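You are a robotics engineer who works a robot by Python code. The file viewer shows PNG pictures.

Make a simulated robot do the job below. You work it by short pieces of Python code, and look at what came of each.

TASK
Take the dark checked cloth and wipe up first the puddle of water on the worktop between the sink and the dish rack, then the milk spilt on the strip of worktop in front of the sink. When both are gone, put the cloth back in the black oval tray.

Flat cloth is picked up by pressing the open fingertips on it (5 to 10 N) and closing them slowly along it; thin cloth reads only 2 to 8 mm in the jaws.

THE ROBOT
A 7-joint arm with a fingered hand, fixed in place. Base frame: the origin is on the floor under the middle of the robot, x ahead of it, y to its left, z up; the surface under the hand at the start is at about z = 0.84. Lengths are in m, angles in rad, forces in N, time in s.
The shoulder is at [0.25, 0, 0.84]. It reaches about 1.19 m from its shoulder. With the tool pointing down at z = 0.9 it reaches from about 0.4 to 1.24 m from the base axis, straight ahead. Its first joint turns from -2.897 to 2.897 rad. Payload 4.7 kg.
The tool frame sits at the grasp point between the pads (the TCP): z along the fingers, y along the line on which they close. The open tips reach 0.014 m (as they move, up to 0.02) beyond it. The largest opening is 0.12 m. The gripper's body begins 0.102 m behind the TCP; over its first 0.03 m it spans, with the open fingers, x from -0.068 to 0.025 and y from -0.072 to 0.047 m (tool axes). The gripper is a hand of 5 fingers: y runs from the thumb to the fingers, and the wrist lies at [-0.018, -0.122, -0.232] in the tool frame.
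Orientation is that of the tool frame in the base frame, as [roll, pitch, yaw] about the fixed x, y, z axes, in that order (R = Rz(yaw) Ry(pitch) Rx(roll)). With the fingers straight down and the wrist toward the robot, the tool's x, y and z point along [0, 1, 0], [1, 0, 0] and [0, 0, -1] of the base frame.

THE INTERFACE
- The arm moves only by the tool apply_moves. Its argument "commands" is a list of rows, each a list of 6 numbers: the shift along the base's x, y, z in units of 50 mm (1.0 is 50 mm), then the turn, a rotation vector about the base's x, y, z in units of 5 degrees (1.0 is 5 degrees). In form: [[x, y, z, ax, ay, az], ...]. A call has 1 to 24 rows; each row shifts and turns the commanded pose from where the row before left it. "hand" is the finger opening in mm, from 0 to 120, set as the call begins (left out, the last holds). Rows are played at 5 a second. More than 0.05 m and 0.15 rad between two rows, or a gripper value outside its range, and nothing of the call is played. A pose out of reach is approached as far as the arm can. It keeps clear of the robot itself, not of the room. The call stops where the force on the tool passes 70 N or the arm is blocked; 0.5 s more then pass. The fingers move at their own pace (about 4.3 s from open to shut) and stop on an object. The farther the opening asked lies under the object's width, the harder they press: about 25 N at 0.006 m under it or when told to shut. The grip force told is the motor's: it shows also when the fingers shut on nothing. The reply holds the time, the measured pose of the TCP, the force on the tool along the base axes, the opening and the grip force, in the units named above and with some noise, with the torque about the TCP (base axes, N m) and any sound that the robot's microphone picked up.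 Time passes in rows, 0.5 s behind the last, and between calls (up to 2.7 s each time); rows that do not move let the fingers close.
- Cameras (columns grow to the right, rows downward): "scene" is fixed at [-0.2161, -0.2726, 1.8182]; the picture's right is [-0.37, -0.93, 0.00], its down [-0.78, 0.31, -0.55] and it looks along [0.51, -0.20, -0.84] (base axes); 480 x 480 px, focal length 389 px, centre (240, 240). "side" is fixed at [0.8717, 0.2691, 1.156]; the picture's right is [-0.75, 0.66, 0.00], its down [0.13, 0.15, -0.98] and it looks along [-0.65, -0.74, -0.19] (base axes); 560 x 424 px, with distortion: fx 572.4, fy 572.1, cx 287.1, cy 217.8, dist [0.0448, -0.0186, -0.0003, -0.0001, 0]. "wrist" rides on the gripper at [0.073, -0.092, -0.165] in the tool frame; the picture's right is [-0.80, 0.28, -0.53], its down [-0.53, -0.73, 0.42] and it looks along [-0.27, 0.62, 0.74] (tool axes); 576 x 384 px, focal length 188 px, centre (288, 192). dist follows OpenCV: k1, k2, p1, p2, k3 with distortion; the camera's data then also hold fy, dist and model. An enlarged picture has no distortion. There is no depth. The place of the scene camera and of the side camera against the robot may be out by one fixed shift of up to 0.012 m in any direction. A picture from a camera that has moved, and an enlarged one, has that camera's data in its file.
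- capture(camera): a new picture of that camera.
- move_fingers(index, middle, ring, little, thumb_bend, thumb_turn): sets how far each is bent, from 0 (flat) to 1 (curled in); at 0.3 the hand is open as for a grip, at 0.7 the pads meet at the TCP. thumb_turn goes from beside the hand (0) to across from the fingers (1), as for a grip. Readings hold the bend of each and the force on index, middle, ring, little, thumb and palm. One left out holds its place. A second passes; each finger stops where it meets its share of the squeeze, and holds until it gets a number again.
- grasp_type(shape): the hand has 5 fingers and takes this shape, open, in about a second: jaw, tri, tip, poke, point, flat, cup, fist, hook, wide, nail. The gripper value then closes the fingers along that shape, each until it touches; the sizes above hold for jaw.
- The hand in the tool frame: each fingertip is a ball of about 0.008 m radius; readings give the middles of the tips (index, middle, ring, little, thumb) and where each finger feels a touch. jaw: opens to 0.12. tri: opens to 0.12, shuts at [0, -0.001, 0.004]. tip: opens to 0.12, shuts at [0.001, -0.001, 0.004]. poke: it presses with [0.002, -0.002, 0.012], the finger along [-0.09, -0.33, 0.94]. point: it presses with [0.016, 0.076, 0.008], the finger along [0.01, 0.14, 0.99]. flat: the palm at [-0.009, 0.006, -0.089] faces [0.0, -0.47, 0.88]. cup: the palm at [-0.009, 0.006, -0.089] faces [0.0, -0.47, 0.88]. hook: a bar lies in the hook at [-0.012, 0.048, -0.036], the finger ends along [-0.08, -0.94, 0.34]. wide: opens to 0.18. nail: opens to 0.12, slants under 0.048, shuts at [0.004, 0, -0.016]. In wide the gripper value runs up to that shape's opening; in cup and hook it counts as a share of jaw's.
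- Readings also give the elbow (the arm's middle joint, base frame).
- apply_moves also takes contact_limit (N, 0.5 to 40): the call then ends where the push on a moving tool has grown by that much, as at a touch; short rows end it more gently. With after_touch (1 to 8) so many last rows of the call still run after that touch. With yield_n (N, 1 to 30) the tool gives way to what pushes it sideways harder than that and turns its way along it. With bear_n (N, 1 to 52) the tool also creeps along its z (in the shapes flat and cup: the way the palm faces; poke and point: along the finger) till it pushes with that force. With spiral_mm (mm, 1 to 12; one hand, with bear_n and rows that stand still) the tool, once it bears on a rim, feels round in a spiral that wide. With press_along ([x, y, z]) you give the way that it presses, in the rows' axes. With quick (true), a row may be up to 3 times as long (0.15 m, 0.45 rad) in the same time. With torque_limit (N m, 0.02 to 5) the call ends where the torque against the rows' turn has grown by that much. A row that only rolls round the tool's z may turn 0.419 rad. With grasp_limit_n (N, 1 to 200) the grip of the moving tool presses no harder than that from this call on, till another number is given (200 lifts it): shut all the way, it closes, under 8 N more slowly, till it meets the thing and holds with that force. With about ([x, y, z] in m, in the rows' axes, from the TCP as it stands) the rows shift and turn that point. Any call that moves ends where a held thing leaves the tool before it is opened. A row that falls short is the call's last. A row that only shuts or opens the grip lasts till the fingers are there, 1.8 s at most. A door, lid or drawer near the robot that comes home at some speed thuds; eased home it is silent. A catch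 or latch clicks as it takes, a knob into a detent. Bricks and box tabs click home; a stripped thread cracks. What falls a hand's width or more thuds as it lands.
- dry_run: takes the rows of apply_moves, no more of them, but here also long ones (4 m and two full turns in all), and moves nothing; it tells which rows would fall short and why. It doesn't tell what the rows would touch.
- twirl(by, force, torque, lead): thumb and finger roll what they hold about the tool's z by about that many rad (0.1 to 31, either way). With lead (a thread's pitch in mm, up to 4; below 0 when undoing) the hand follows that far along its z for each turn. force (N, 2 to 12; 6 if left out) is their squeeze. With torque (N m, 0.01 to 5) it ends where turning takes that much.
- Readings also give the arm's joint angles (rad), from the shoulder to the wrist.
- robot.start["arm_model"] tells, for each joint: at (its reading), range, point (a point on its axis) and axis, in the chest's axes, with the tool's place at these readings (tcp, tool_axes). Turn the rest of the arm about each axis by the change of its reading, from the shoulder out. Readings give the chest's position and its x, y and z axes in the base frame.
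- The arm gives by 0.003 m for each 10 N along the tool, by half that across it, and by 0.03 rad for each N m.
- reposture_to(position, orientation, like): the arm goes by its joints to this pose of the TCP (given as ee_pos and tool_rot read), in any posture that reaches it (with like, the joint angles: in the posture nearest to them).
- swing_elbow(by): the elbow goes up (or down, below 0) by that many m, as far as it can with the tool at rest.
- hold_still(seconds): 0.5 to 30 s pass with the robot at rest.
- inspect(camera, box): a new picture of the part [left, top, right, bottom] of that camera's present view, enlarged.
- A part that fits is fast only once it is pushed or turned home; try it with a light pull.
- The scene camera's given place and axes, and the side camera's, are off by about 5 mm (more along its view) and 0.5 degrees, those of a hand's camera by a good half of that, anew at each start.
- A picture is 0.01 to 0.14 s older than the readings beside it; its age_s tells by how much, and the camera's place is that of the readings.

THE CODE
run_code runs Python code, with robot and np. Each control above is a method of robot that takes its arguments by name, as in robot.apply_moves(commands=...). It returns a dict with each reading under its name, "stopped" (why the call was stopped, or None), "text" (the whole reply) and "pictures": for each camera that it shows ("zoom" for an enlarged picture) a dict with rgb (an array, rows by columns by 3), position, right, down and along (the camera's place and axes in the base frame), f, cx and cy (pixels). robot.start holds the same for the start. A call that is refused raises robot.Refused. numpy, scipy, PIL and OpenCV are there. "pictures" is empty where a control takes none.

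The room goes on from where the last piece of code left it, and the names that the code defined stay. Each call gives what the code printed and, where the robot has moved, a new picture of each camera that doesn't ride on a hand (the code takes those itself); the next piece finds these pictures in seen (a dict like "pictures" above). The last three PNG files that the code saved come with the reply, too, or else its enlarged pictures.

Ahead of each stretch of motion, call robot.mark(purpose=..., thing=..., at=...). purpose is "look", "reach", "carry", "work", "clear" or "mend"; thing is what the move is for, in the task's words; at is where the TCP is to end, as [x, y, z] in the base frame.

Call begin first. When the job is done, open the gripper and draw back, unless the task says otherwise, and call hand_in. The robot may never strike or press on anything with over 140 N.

Request:
begin()

```text
The code runs in /workdir/runs/start0.
clock: 0.0
ee_pos: [0.5475, -0.3071, 1.0929]
tool_rot: [-3.141, 0.0, 1.569]
contact_force: [-1.1, 0.3, 0.1]
torque: [-0.03, 0.02, 0.0]
gripper_width: 0.1196
grasp_force: 0.0
shape: jaw
bend: [0.3, 0.3, 0.3, 0.3, 0.3, 0.97]
finger forces: [0.0, 0.1, 0.1, 0.0, 0.1, 0.0]
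fingertips: [[0.0071, 0.0681, 0.0041], [-0.0125, 0.0675, 0.0043], [-0.0327, 0.069, 0.0001], [-0.0509, 0.0665, -0.0219], [0.0005, -0.0692, 0.003]]
joint angles: [1.077, -0.316, 0.182, 1.785, 0.6, 1.213, -1.213]
elbow: [0.2179, 0.0588, 1.3211]
chest position: [0.2499, 0.0003, 0.8392]
chest axes: [[1.0, 0.0002, -0.0001], [-0.0002, 1.0, 0.0], [0.0001, 0.0, 1.0]]
at 0 s; pictures: scene, side
```

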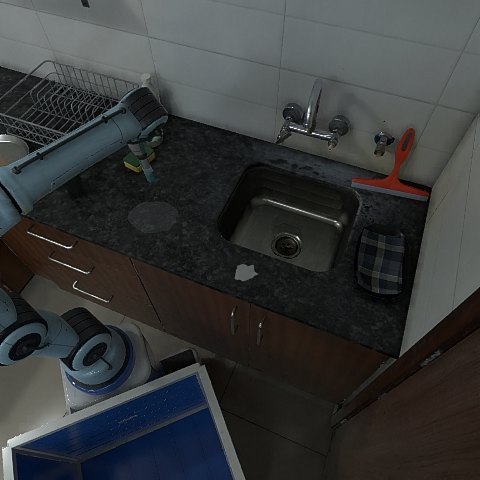

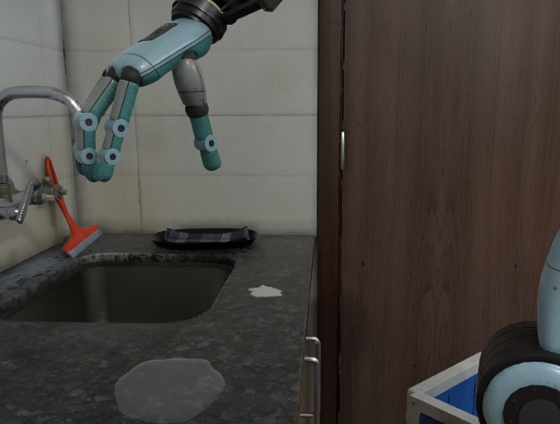

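```python
from PIL import Image
import cv2
print(robot.start.keys())
print(robot.start['arm_model'])
for k,v in robot.start['pictures'].items():
    print(k,{a:b for a,b in v.items() if a!='rgb'})
def save(p,n,s=1):
    im=Image.fromarray(np.asarray(p['rgb']).astype(np.uint8))
    if s!=1: im=im.resize((int(im.width*s),int(im.height*s)),Image.LANCZOS)
    im.save(n)
r=robot.capture(camera='scene'); sc=r['pictures']['scene']; save(sc,'a.png',2)
r=robot.inspect(camera='scene',box=[330,205,430,305]); z1=r['pictures']['zoom']; save(z1,'b.png')
print({a:b for a,b in z1.items() if a!='rgb'}, z1['rgb'].shape)
r=robot.inspect(camera='side',box=[140,190,280,296]); z2=r['pictures']['zoom']; save(z2,'c.png')
print({a:b for a,b in z2.items() if a!='rgb'}, z2['rgb'].shape)
```

```text
dict_keys(['stopped', 'text', 'clock', 'ee_pos', 'tool_rot', 'contact_force', 'torque', 'gripper_width', 'grasp_force', 'shape', 'bend', 'finger forces', 'fingertips', 'joint angles', 'elbow', 'chest position', 'chest axes', 'pictures', 'arm_model'])
{'at': [1.07687, -0.31521, 0.18239, 1.7853, 0.60109, 1.21388, -1.21283], 'range': [[-2.86234, 2.86234], [-1.46608, 2.05949], [-0.45379, 1.65806], [0.03491, 2.56563], [-2.86234, 2.86234], [-2.00713, 2.00713], [-3.00197, 3.00197]], 'point': [[-0.0001, 0.0, -0.1599], [-0.0001, 0.0, 0.0001], [-0.0359, 0.0666, 0.2319], [-0.0313, 0.0579, 0.4792], [0.0358, -0.0666, 0.5103], [0.1747, -0.3246, 0.4863], [0.2168, -0.3246, 0.4304]], 'axis': [[0.0001, 0.0, -1.0], [0.8804, 0.4741, 0.0001], [0.8804, 0.4741, 0.0001], [0.8804, 0.4741, 0.0001], [0.4726, -0.8775, -0.0815], [0.748, 0.3504, 0.5637], [0.6018, 0.0001, -0.7986]], 'slides': [False, False, False, False, False, False, False], 'tcp': [0.2972, -0.3067, 0.254], 'tool_axes': [[-0.0001, 1.0, 0.0], [1.0, 0.0001, 0.0], [0.0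, 0.0, -1.0]]}
scene {'position': array([-0.2161, -0.2726,  1.8182]), 'right': array([-0.374 , -0.9274,  0.    ]), 'down': array([-0.7775,  0.3136, -0.5451]), 'along': array([ 0.5055, -0.2039, -0.8384]), 'f': 389.3, 'cx': 240.0, 'cy': 240.0, 'age_s': 0.104}
wrist {'position': array([ 0.4551, -0.2329,  1.2595]), 'right': array([ 0.2787, -0.8041,  0.5252]), 'down': array([-0.7323, -0.5316, -0.4255]), 'along': array([ 0.6214, -0.266 , -0.737 ]), 'f': 188.0, 'cx': 288.0, 'cy': 192.0, 'age_s': 0.107}
side {'position': array([0.8717, 0.2691, 1.156 ]), 'right': array([-0.751 ,  0.6603,  0.    ]), 'down': array([ 0.1287,  0.1464, -0.9808]), 'along': array([-0.6476, -0.7366, -0.1949]), 'f': 572.4, 'cx': 287.1, 'cy': 217.8, 'fy': 572.1, 'dist': array([ 0.0448, -0.0186, -0.0003, -0.0001,  0.    ]), 'model': 'radial', 'age_s': 0.089}
{'position': array([-0.2161, -0.2726,  1.8182]), 'right': array([-0.374 , -0.9274,  0.    ]), 'down': array([-0.7775,  0.3136, -0.5451]), 'along': array([ 0.5055, -0.2039, -0.8384]), 'f': 1868.8, 'cx': -432.0, 'cy': 168.0, 'age_s': 0.104} (480, 480, 3)
{'position': array([0.8717, 0.2691, 1.156 ]), 'right': array([-0.751 ,  0.6603,  0.    ]), 'down': array([ 0.1287,  0.1464, -0.9808]), 'along': array([-0.6476, -0.7366, -0.1949]), 'f': 2267.2, 'cx': 584.3, 'cy': 110.1, 'age_s': 0.089} (420, 560, 3)
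at 0 s; pictures: a.png, b.png, c.png
```

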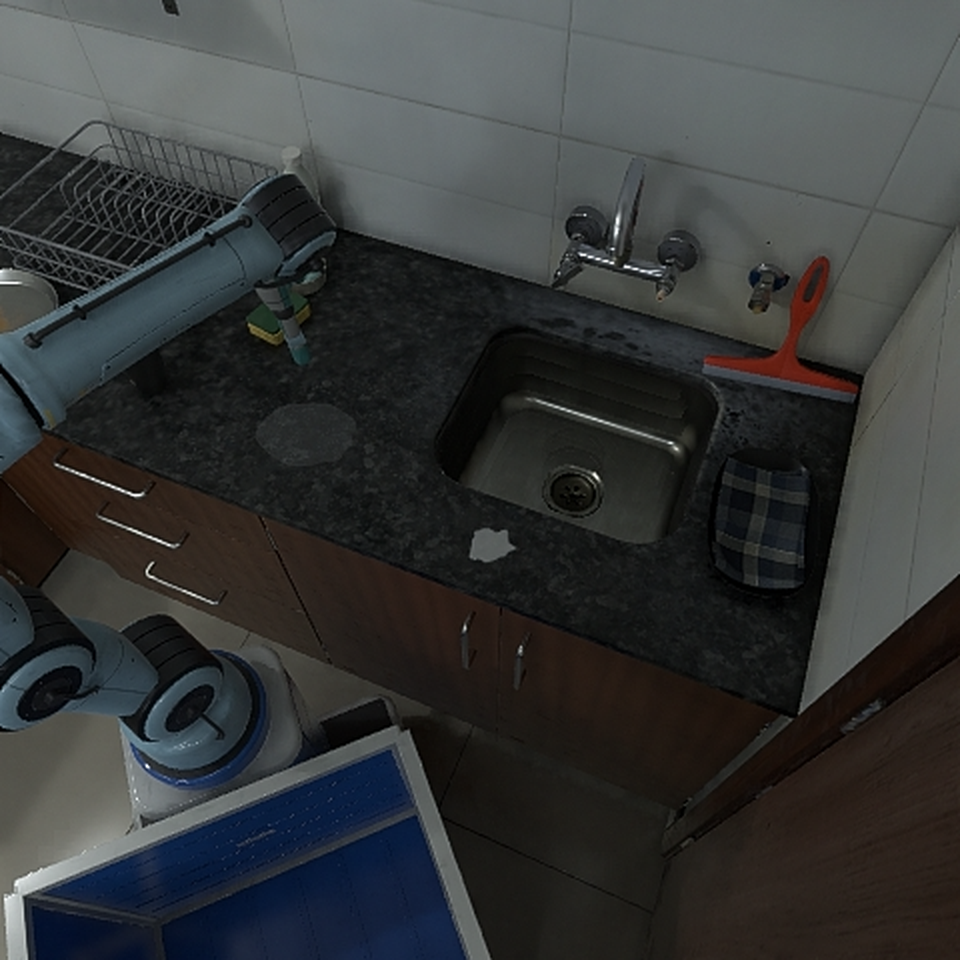

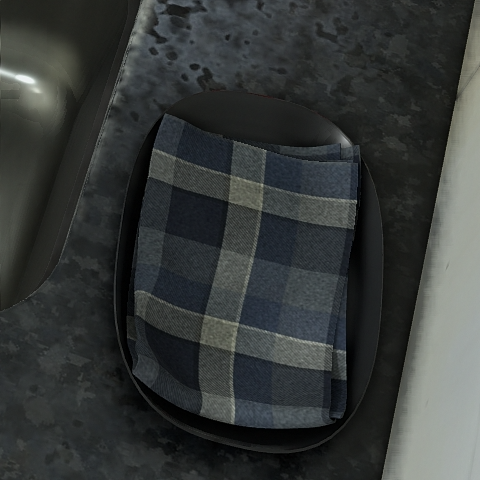

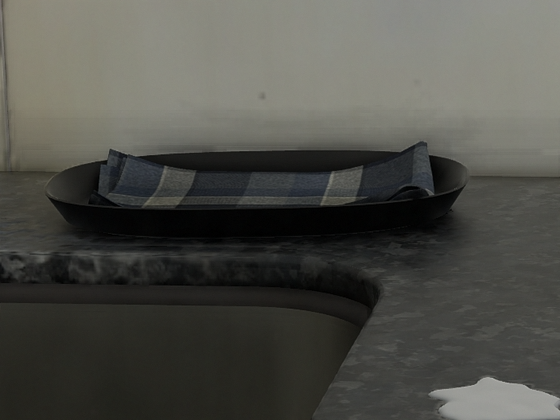

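```python
def ray(p,u,v):
    f=p['f']; fy=p.get('fy',f)
    if 'dist' in p:
        K=np.array([[f,0,p['cx']],[0,fy,p['cy']],[0,0,1.]])
        x,y=cv2.undistortPoints(np.array([[[u,v]]],float),K,np.array(p['dist'],float))[0,0]
    else: x,y=(u-p['cx'])/f,(v-p['cy'])/fy
    d=np.array(p['along'])+x*np.array(p['right'])+y*np.array(p['down'])
    return np.array(p['position']),d/np.linalg.norm(d)
def onz(p,u,v,z=0.84):
    o,d=ray(p,u,v); return o+d*(z-o[2])/d[2]
def tri(*obs):
    A=np.zeros((3,3));b=np.zeros(3);rs=[]
    for p,u,v in obs:
        o,d=ray(p,u,v);M=np.eye(3)-np.outer(d,d);A+=M;b+=M@o;rs.append((o,M))
    x=np.linalg.solve(A,b); return x,[round(float(np.linalg.norm(M@(x-o))),4) for o,M in rs]
def proj(p,X):
    X=np.asarray(X,float); d=X-np.array(p['position'])
    z=d@np.array(p['along']); x=d@np.array(p['right'])/z; y=d@np.array(p['down'])/z
    if 'dist' in p:
        k1,k2,p1,p2,k3=p['dist']; r2=x*x+y*y; s=1+k1*r2+k2*r2**2+k3*r2**3
        x,y=x*s+2*p1*x*y+p2*(r2+2*x*x), y*s+p1*(r2+2*y*y)+2*p2*x*y
    return np.stack([p['cx']+p['f']*x,p['cy']+p.get('fy',p['f'])*y],-1)
def ortho(p,x0,x1,y0,y1,z=0.84,res=0.001,gain=1.0,grid=0.05):
    # picture: up = +x, left = +y
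    xs=np.arange(x1,x0,-res); ys=np.arange(y1,y0,-res)
    X=np.stack(list(np.meshgrid(xs,ys,indexing='ij'))+[np.full((len(xs),len(ys)),z)],-1)
    uv=proj(p,X).astype(np.float32)-0.5
    im=cv2.remap(np.asarray(p['rgb']).astype(np.uint8),uv[...,0],uv[...,1],cv2.INTER_CUBIC)
    im=np.clip(im*gain,0,255).astype(np.uint8).copy()
    if grid:
        ov=im.copy()
        for x in np.arange(np.ceil(x0/grid)*grid,x1,grid):
            r=int(round((x1-x)/res)); cv2.line(ov,(0,r),(im.shape[1],r),(255,255,0),1); cv2.putText(im,'%.2f'%x,(2,r-2),0,0.4,(255,255,0),1); cv2.putText(ov,'%.2f'%x,(2,r-2),0,0.4,(255,255,0),1)
        for y in np.arange(np.ceil(y0/grid)*grid,y1,grid):
            c=int(round((y1-y)/res)); cv2.line(ov,(c,0),(c,im.shape[0]),(255,255,0),1); cv2.putText(im,'%.2f'%y,(c+2,12),0,0.4,(0,255,255),1); cv2.putText(ov,'%.2f'%y,(c+2,12),0,0.4,(0,255,255),1)
        im=cv2.addWeighted(im,0.75,ov,0.25,0)
    return im
np.set_printoptions(precision=4,suppress=True)
sd=robot.capture(camera='side')['pictures']['side']
wr=robot.capture(camera='wrist')['pictures']['wrist']
print('milk',tri((sc,245.5,272),(sd,265,291)))
print('water',tri((sc,153,217),(sd,170,387)))
Image.fromarray(ortho(sc,0.1,0.95,-1.15,0.25,gain=1.8,res=0.00125)).save('a.png')
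save(wr,'b.png',2)
save(sd,'c.png',2)
```

```text
milk (array([ 0.2668, -0.4827,  0.8347]), [0.0036, 0.0036])
water (array([ 0.5628, -0.2911,  0.8291]), [0.0002, 0.0002])
at 0 s; pictures: a.png, b.png, c.png
```

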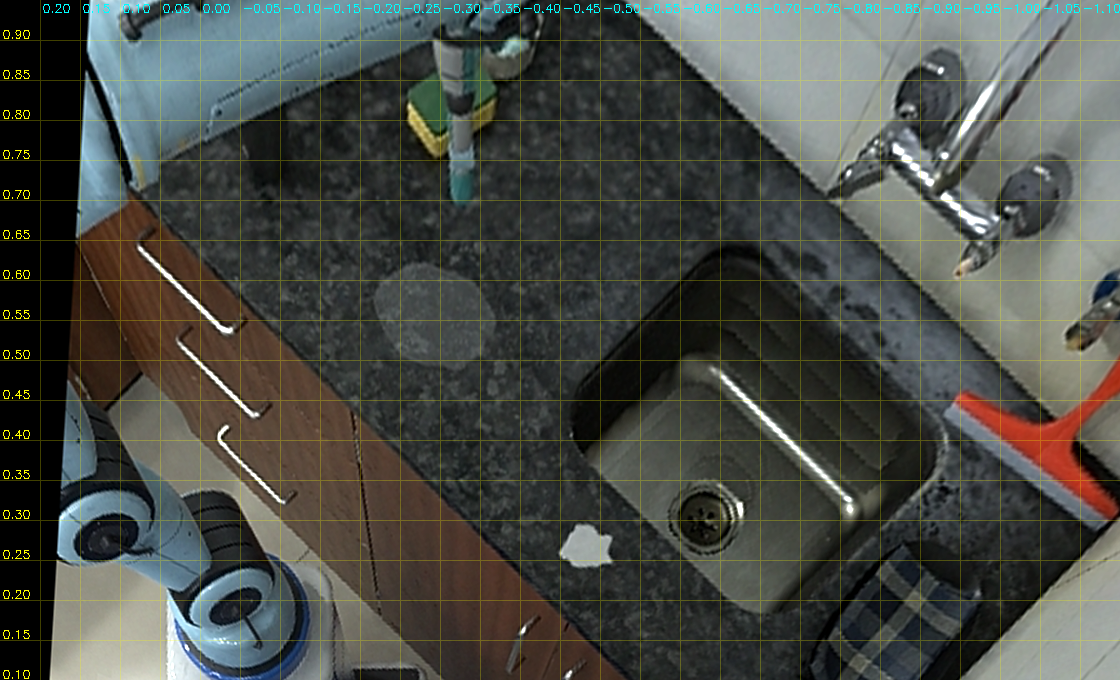

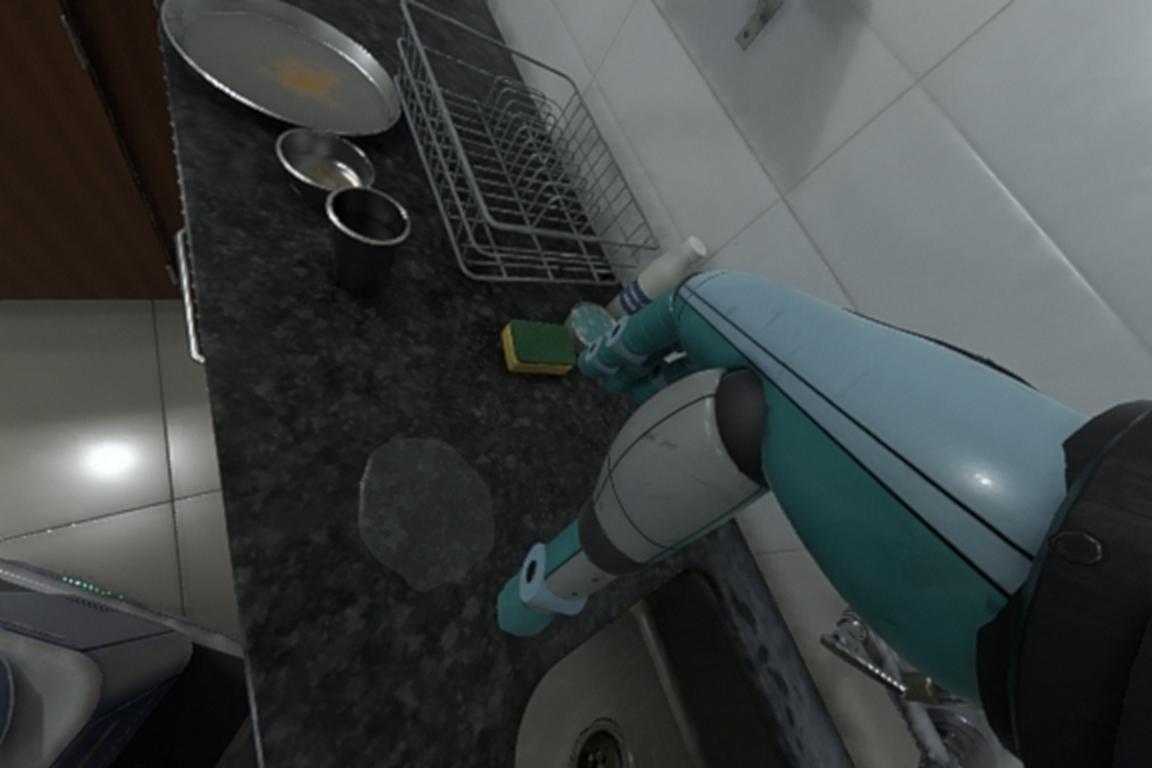

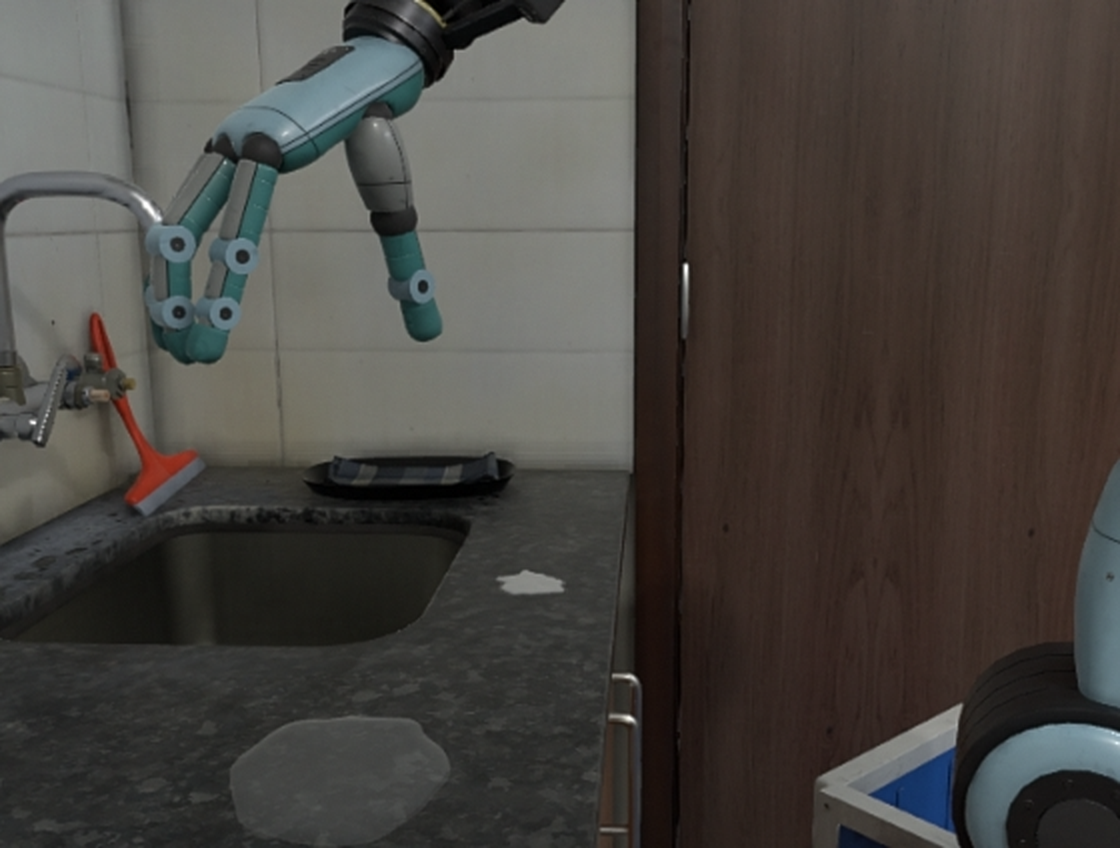

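```python
zt=robot.inspect(camera='scene',box=[300,170,460,330])['pictures']['zoom']
Image.fromarray(ortho(zt,-0.1,0.45,-1.15,-0.6,z=0.845,gain=2.0,res=0.0006)).save('a.png')
zs=robot.inspect(camera='scene',box=[110,150,290,330])['pictures']['zoom']
A=ortho(zs,0.15,0.7,-0.6,-0.15,gain=1.8,res=0.001)
B=ortho(sd,0.15,0.7,-0.6,-0.15,gain=1.8,res=0.001)
C=ortho(wr,0.15,0.7,-0.6,-0.15,gain=1.8,res=0.001)
Image.fromarray(np.hstack([A,B,C])).save('b.png')
zh=robot.inspect(camera='side',box=[40,0,290,190])['pictures']['zoom']
from scipy.spatial.transform import Rotation as Rot
def Rof(r): return Rot.from_euler('xyz',r['tool_rot']).as_matrix()
st=robot.start
im=np.asarray(zh['rgb']).astype(np.uint8).copy()
for t in st['fingertips']:
    u,v=proj(zh,np.array(st['ee_pos'])+Rof(st)@np.array(t)); cv2.circle(im,(int(u),int(v)),3,(255,0,0),-1)
Image.fromarray(im).resize((1120,850)).save('c.png')
```

```text
at 0 s; pictures: a.png, b.png, c.png
```

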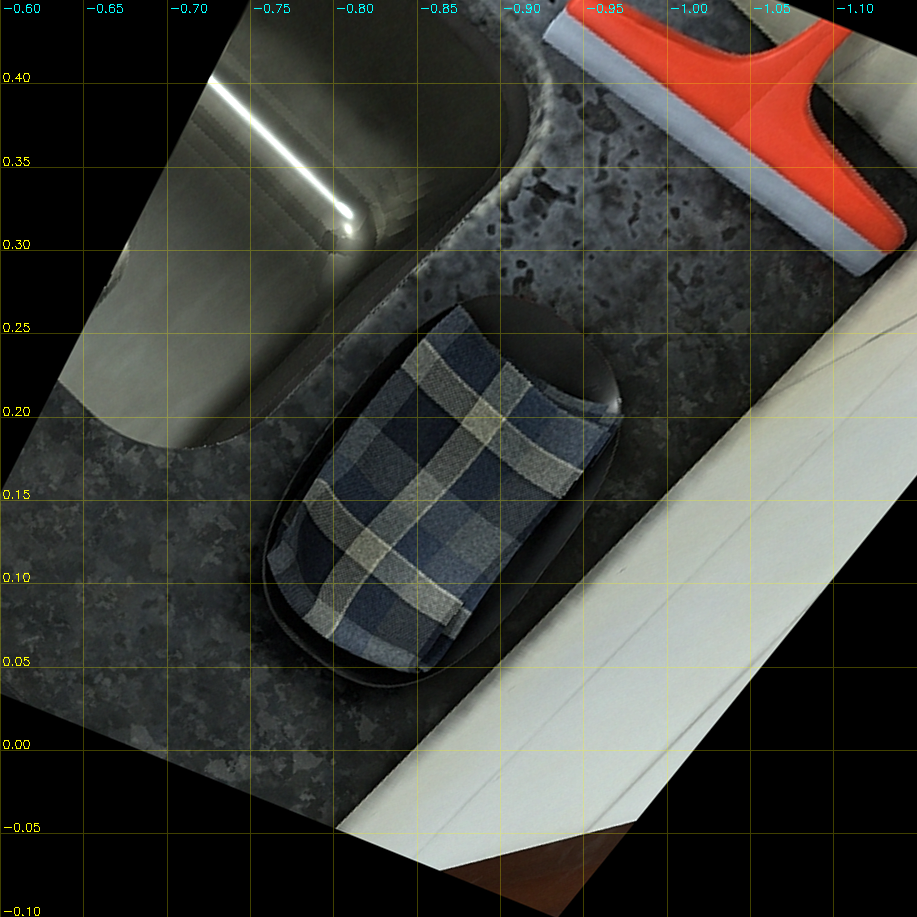

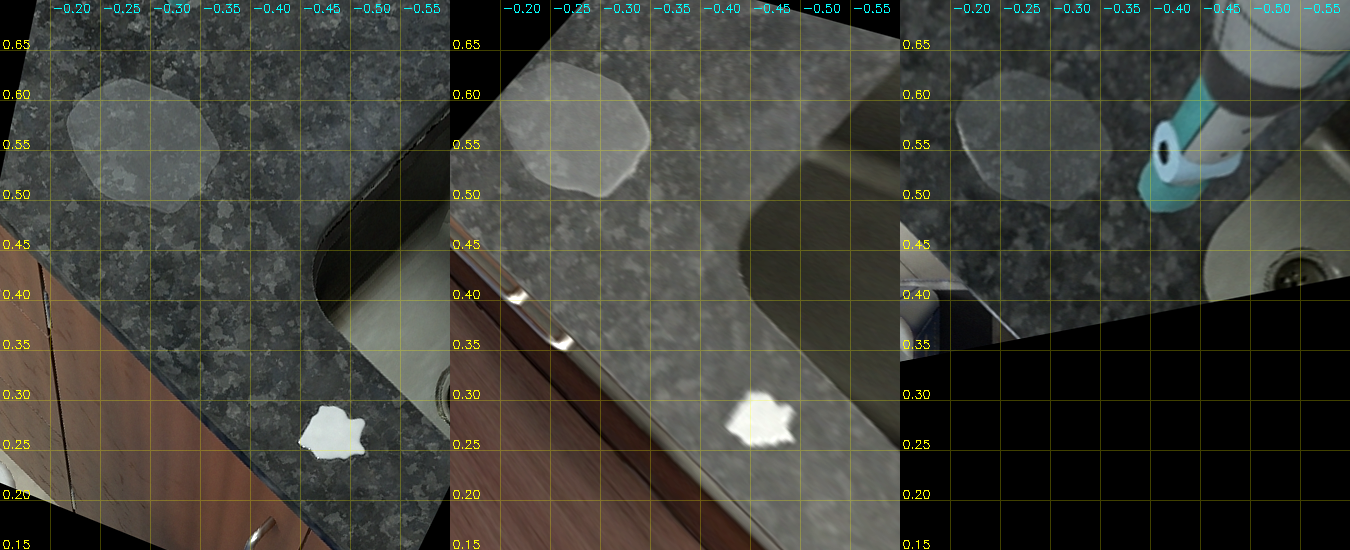

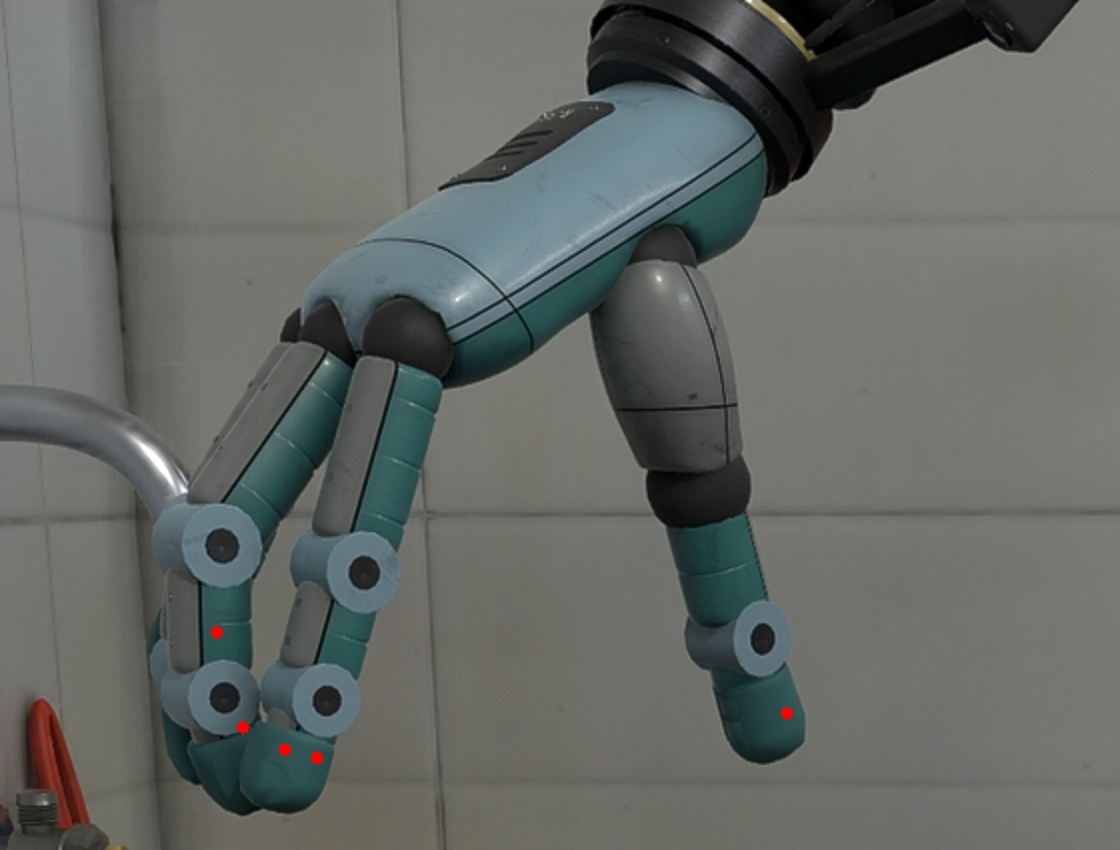

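```python
def fixside(p):
    q=dict(p); q['position']=np.array(p['position'])+0.0065*np.array(p['right'])-0.0045*np.array(p['down']); return q
z2f=fixside(z2)
for n,a,b in [('back right corner',(358,147),(110,149)),('front right',(338,420),(424,142)),('back left',(165,113),(101,165)),('back stripe right end',(355,215),(180,168)),('front stripe right end',(333,361),(347,170))]:
    print(n,tri((z1,*a),(z2f,*b)))
print('milk',tri((sc,245.5,272),(fixside(sd),265,291)))
print('water',tri((sc,153,217),(fixside(sd),170,387)))
zf=robot.inspect(camera='scene',box=[260,60,360,160])['pictures']['zoom']; 
zw=robot.inspect(camera='scene',box=[90,70,210,190])['pictures']['zoom']
Image.fromarray(np.hstack([zf['rgb'],zw['rgb']]).astype(np.uint8)).save('a.png')
z3=robot.inspect(camera='side',box=[148,205,262,270])['pictures']['zoom']
Image.fromarray(np.clip(np.asarray(z3['rgb'])*2.0,0,255).astype(np.uint8)).resize((1120,int(z3['rgb'].shape[0]*2)),Image.LANCZOS).save('b.png')
def Rdown(a):  # tool y heading a (deg), fingers down
    a=np.radians(a); y=np.array([np.cos(a),np.sin(a),0]); z=np.array([0,0,-1.]); return np.stack([np.cross(y,z),y,z],1)
def row(p0,R0,p1,R1):
    return list((np.array(p1)-np.array(p0))/0.05)+list(np.degrees(Rot.from_matrix(R1@R0.T).as_rotvec())/5)
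p0=np.array(st['ee_pos']);R0=Rof(st)
d=robot.dry_run(commands=[row(p0,R0,[0.16,-0.85,0.95],Rdown(-46)),[0,0,-2,0,0,0]])
print(d['text'])
```

```text
back right corner (array([ 0.1857, -0.9521,  0.8674]), [0.0058, 0.0058])
front right (array([ 0.0353, -0.8319,  0.8699]), [0.0067, 0.0067])
back left (array([ 0.2467, -0.8499,  0.8818]), [0.0031, 0.0031])
back stripe right end (array([ 0.1502, -0.9304,  0.854 ]), [0.0064, 0.0064])
front stripe right end (array([ 0.0726, -0.8616,  0.8525]), [0.0064, 0.0064])
milk (array([ 0.2626, -0.4802,  0.84  ]), [0.0055, 0.0055])
water (array([ 0.5576, -0.2899,  0.8335]), [0.0019, 0.0019])
every row is in reach
fingertips at the last pose, as now bent (base frame): [[0.212, -0.894, 0.847], [0.198, -0.908, 0.846], [0.184, -0.922, 0.851], [0.17, -0.933, 0.873], [0.112, -0.8, 0.848]]
at 0 s; pictures: scene, side, a.png, b.png
```

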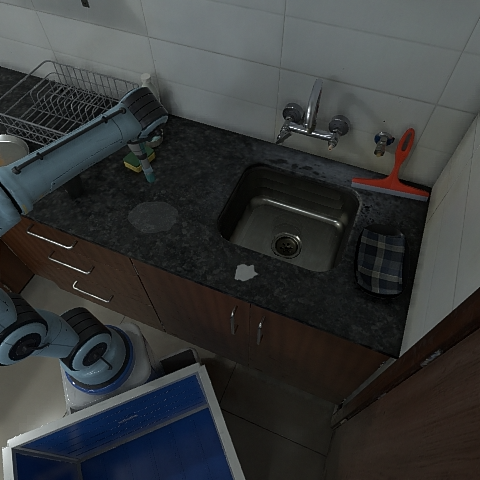

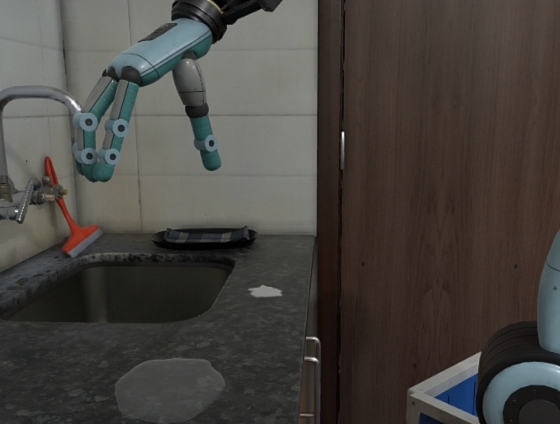

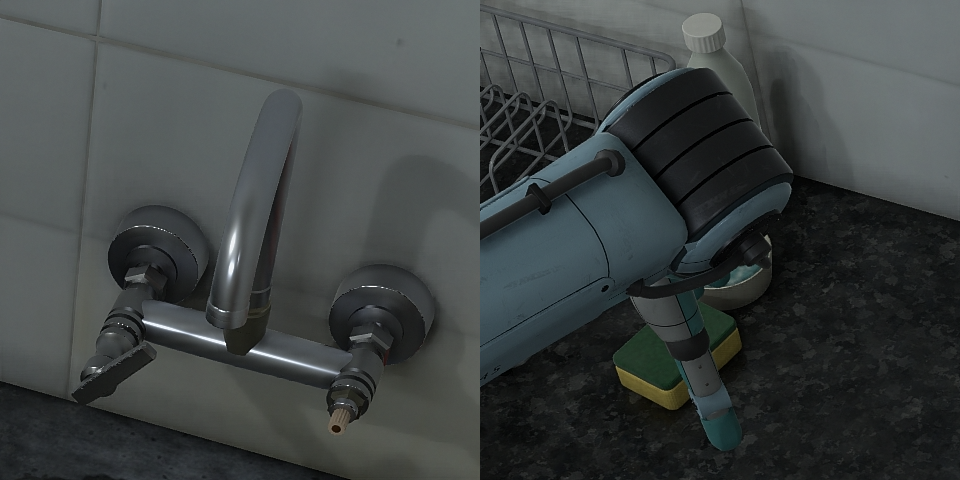

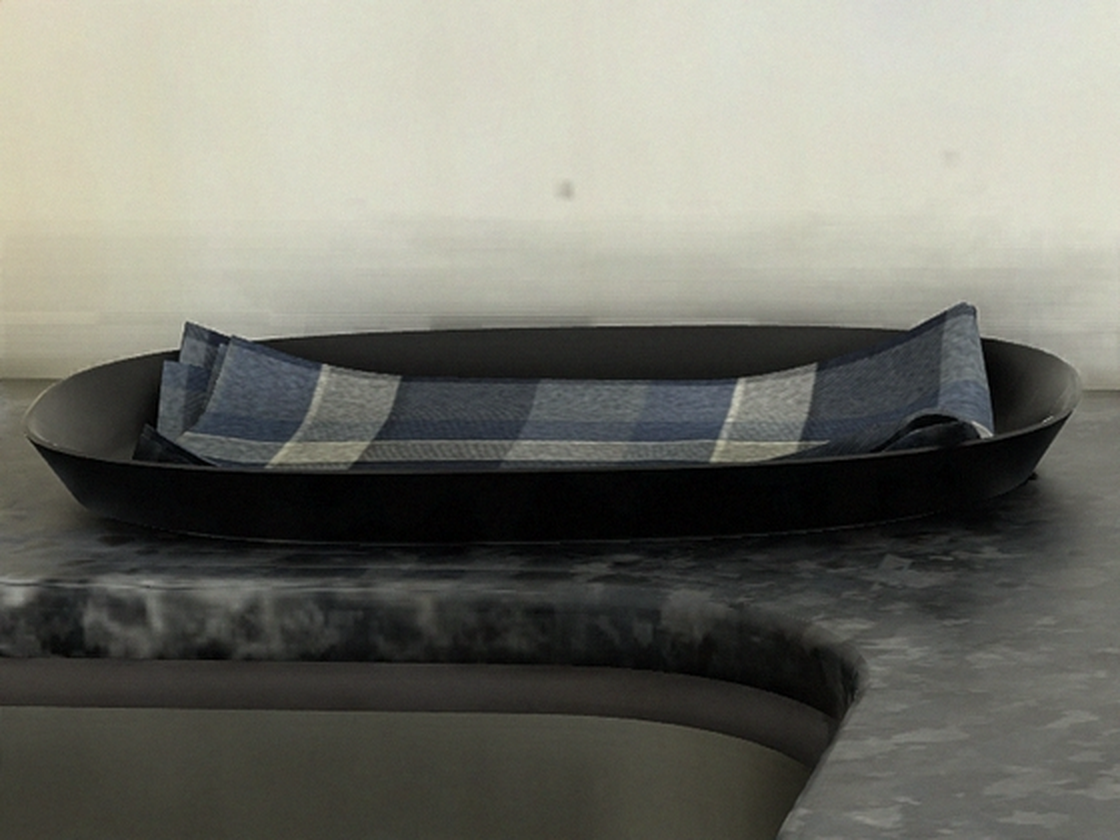

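```python
from scipy.interpolate import CubicSpline, PchipInterpolator
last=st
def show(r):
    global last; last=r
    print('stopped',r['stopped'])
    for k in ['clock','ee_pos','tool_rot','contact_force','torque','gripper_width','grasp_force','finger forces','bend','joint angles','elbow']: print(' ',k,np.array(r[k]))
def path_rows(pts,R0,R1,step=0.035,n=None,ease=True):
    pts=np.array(pts,float)
    s=np.r_[0,np.cumsum(np.linalg.norm(np.diff(pts,axis=0),axis=1))]
    f=PchipInterpolator(s,pts) if len(pts)>2 else (lambda t: pts[0]+np.outer(np.asarray(t)/s[-1],pts[1]-pts[0]))
    tt=np.linspace(0,s[-1],400); P=f(tt); L=np.r_[0,np.cumsum(np.linalg.norm(np.diff(P,axis=0),axis=1))]
    if n is None: n=int(np.ceil(L[-1]/step))+(2 if ease else 0)
    w=np.ones(n)
    if ease and n>=4: w[0]=w[-1]=1/3; w[1]=w[-2]=2/3
    c=np.r_[0,np.cumsum(w)]/w.sum()
    Q=f(np.interp(c*L[-1],L,tt))
    rv=np.degrees(Rot.from_matrix(R1@R0.T).as_rotvec())/5
    return [[float(x) for x in list((Q[i+1]-Q[i])/0.05)+list(rv*(c[i+1]-c[i]))] for i in range(n)]
goal=[0.15,-0.842,0.94]
robot.mark(purpose='reach',thing='dark checked cloth',at=[0.15,-0.845,0.86])
rows=path_rows([p0,[0.33,-0.58,1.05],[0.18,-0.80,0.985],goal],R0,Rdown(-42),step=0.04)
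print(len(rows),np.abs(rows).max(0))
r=robot.apply_moves(commands=rows,hand=90); show(r)
w1=robot.capture(camera='wrist')['pictures']['wrist']; save(w1,'a.png',2)
Image.fromarray(np.hstack([ortho(w1,-0.05,0.35,-1.05,-0.68,z=0.85,gain=1.5,res=0.0006),ortho(zt,-0.05,0.35,-1.05,-0.68,z=0.85,gain=1.8,res=0.0006)])).save('b.png')
```

```text
20 [0.4961 0.6295 0.4168 0.0001 0.0004 0.4655]
stopped None
  clock 4.5
  ee_pos [ 0.1498 -0.8418  0.9404]
  tool_rot [ 3.138 -0.001  0.842]
  contact_force [-0.6  0.8 -0.4]
  torque [ 0.   -0.03  0.01]
  gripper_width 0.0888
  grasp_force 0.0
  finger forces [0.1 0.1 0.  0.1 0.  0. ]
  bend [0.4  0.4  0.4  0.41 0.41 0.99]
  joint angles [ 1.829  0.712  0.101  0.829  0.607  1.236 -1.229]
  elbow [ 0.1548 -0.3542  1.1602]
at 5 s; pictures: scene, side, a.png, b.png
```

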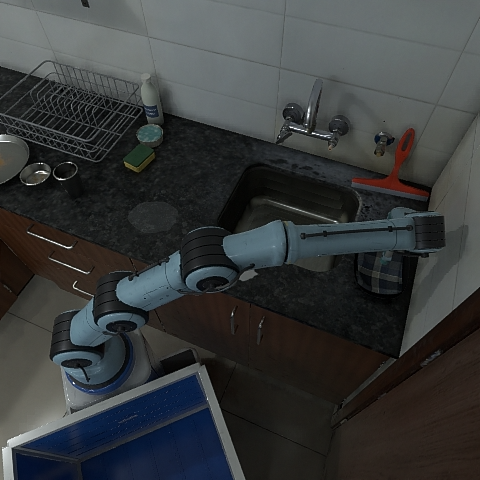

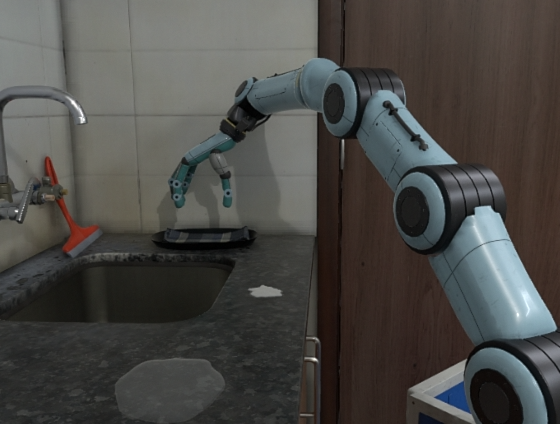

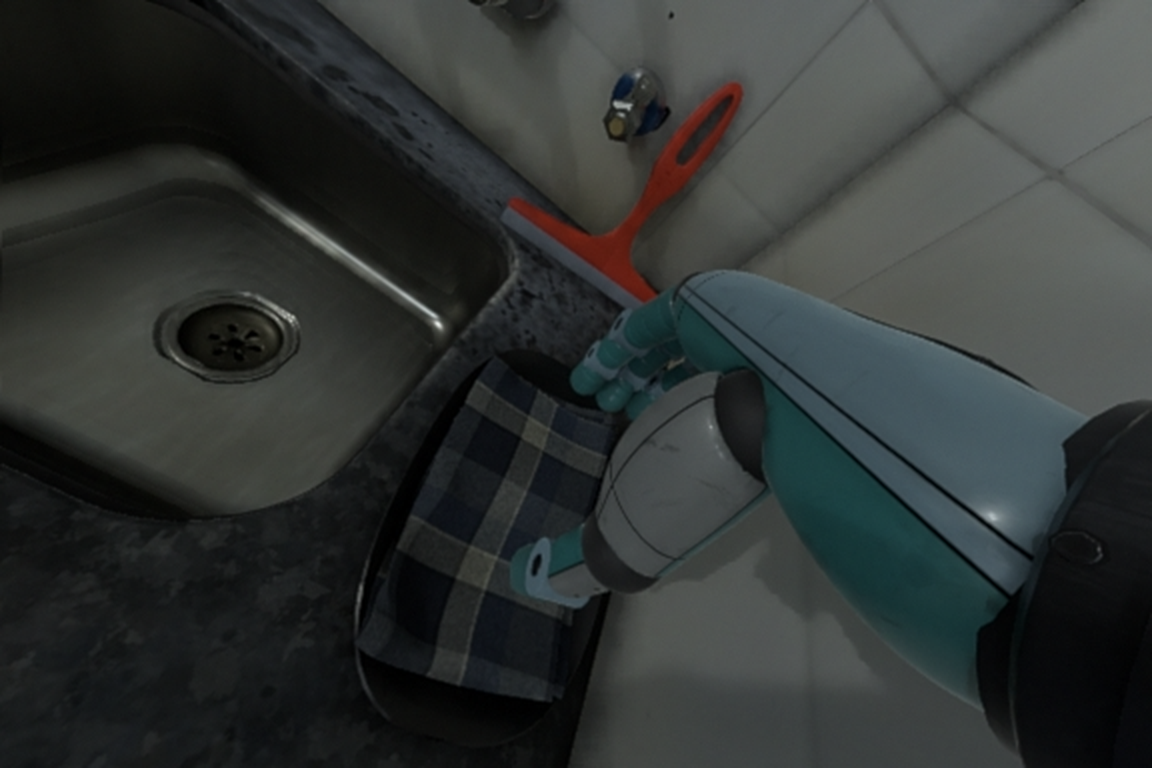

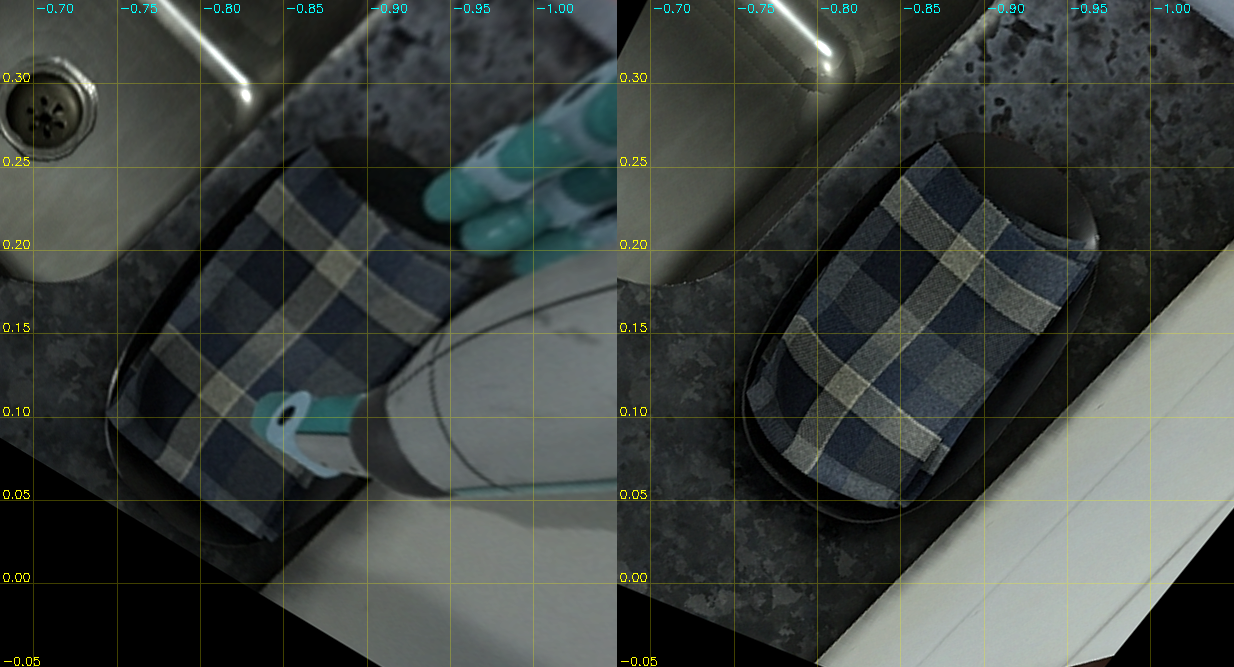

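```python
robot.mark(purpose='reach',thing='dark checked cloth',at=[0.148,-0.846,0.86])
rows=path_rows([goal,[0.148,-0.846,0.885]],Rdown(-42),Rdown(-44),n=6,ease=False)+[[0,0,-0.08,0,0,0]]*10
r=robot.apply_moves(commands=rows,contact_limit=4); show(r); print(r['text'])
w2=robot.capture(camera='wrist')['pictures']['wrist']; save(w2,'a.png',2)
def zoom(cam,box,name,gain=1.8,s=2):
    z=robot.inspect(camera=cam,box=box)['pictures']['zoom']
    im=Image.fromarray(np.clip(np.asarray(z['rgb'])*gain,0,255).astype(np.uint8)); im.resize((int(im.width*s),int(im.height*s)),Image.LANCZOS).save(name); return z
_=zoom('side',[140,170,270,268],'b.png')
```

```text
stopped stopped in row 15: the force on the tool changed by as much as was asked; the commanded pose now lies on the row's line, as far along as the tool got
  clock 9.1
  ee_pos [ 0.1489 -0.8463  0.8603]
  tool_rot [3.137 0.001 0.807]
  contact_force [-1.3  0.9  2.2]
  torque [-0.07 -0.04 -0.02]
  gripper_width 0.0889
  grasp_force 0.1
  finger forces [0.1 0.1 0.1 0.  0.1 0.2]
  bend [0.4  0.4  0.4  0.41 0.41 0.99]
  joint angles [ 1.827  0.689  0.19   0.927  0.644  1.08  -1.3  ]
  elbow [ 0.1563 -0.3601  1.1493]
clock: 9.1
ee_pos: [0.1489, -0.8463, 0.8603]
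tool_rot: [3.137, 0.001, 0.807]
contact_force: [-1.3, 0.9, 2.2]
torque: [-0.07, -0.04, -0.02]
gripper_width: 0.0889
grasp_force: 0.1
shape: jaw
bend: [0.4, 0.4, 0.4, 0.41, 0.41, 0.99]
finger forces: [0.1, 0.1, 0.1, 0.0, 0.1, 0.2]
fingertips: [[0.007, 0.0528, 0.0043], [-0.0135, 0.0532, 0.0043], [-0.0327, 0.0536, 0.0002], [-0.0505, 0.0549, -0.0158], [-0.0003, -0.0548, 0.0022]]
joint angles: [1.827, 0.689, 0.19, 0.927, 0.644, 1.08, -1.3]
elbow: [0.1563, -0.3601, 1.1493]
joints allow a turn about the tool's z of: [2.793, -0.698]
chest position: [0.2498, 0.0002, 0.8392]
chest axes: [[1.0, 0.0, 0.0], [0.0, 1.0, 0.0001], [0.0, -0.0001, 1.0]]
stopped in row 15: the force on the tool changed by as much as was asked; the commanded pose now lies on the row's line, as far along as the tool got
at 9 s; pictures: scene, side, a.png, b.png
```

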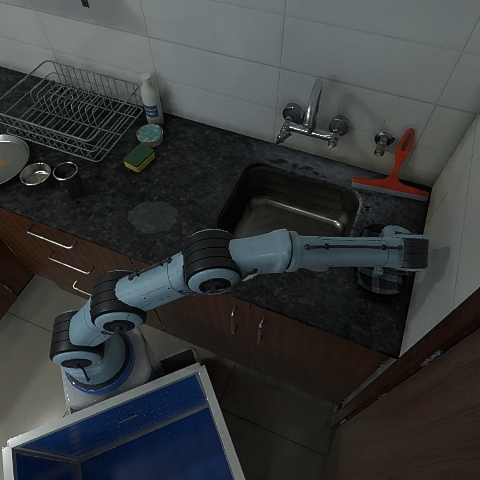

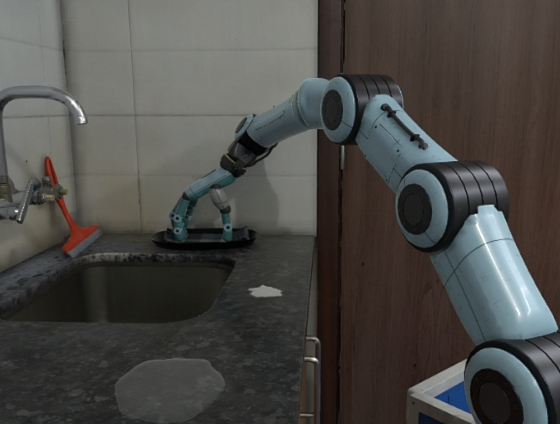

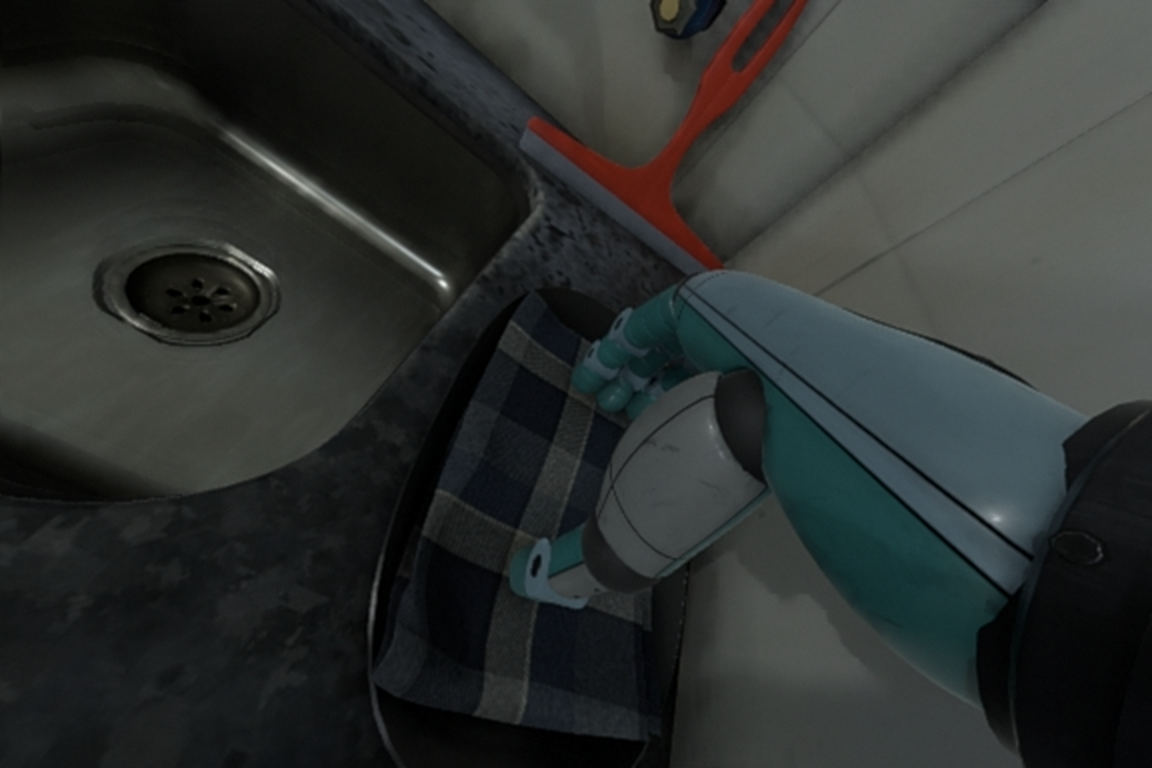

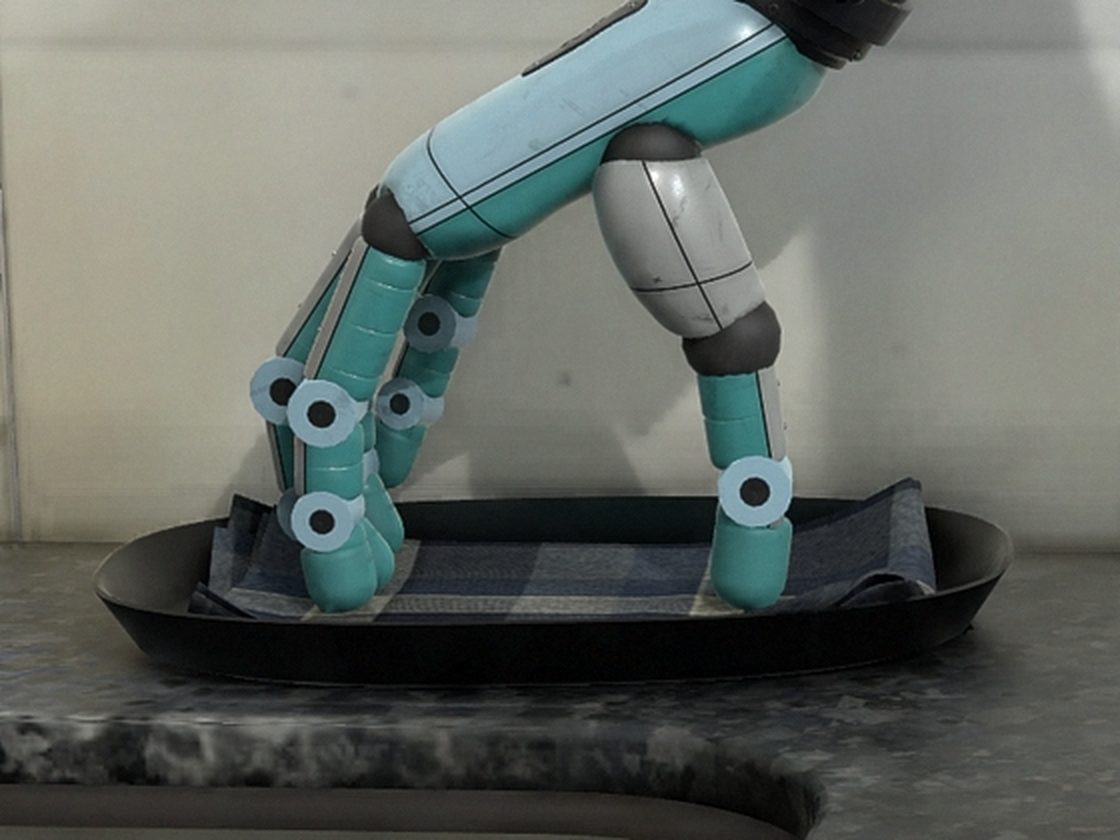

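```python
Z=[0,0,0,0,0,0]
robot.mark(purpose='reach',thing='dark checked cloth',at=[0.149,-0.846,0.859])
r=robot.apply_moves(commands=[Z]*4,bear_n=7); show(r)
r=robot.apply_moves(commands=[Z]*19,hand=0,bear_n=7); show(r); print(r['fingertips'])
w2=robot.capture(camera='wrist')['pictures']['wrist']; save(w2,'a.png',2)
_=zoom('side',[140,170,270,268],'b.png')
```

```text
stopped None
  clock 10.6
  ee_pos [ 0.1492 -0.8475  0.8607]
  tool_rot [3.139 0.002 0.807]
  contact_force [0.6 0.1 6.4]
  torque [0.   0.06 0.02]
  gripper_width 0.083
  grasp_force 2.4
  finger forces [0.  0.  0.1 0.  0.  0. ]
  bend [0.44 0.43 0.46 0.46 0.42 0.99]
  joint angles [ 1.826  0.689  0.19   0.925  0.641  1.08  -1.299]
  elbow [ 0.1563 -0.3601  1.1493]
stopped None
  clock 15.0
  ee_pos [ 0.1488 -0.8469  0.8617]
  tool_rot [3.137 0.001 0.809]
  contact_force [-0.2  0.7  6.7]
  torque [-0.01  0.   -0.01]
  gripper_width 0.0099
  grasp_force 24.6
  finger forces [0.  0.  0.  0.1 0.  0. ]
  bend [0.65 0.66 0.7  0.7  0.67 1.  ]
  joint angles [ 1.827  0.689  0.188  0.923  0.642  1.082 -1.299]
  elbow [ 0.1563 -0.3601  1.1493]
[[0.0075, 0.0139, 0.0053], [-0.0131, 0.0134, 0.005], [-0.0333, 0.0071, -0.0002], [-0.0518, 0.0089, -0.0143], [0.002, -0.0082, 0.0009]]
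at 15 s; pictures: scene, side, a.png, b.png
```

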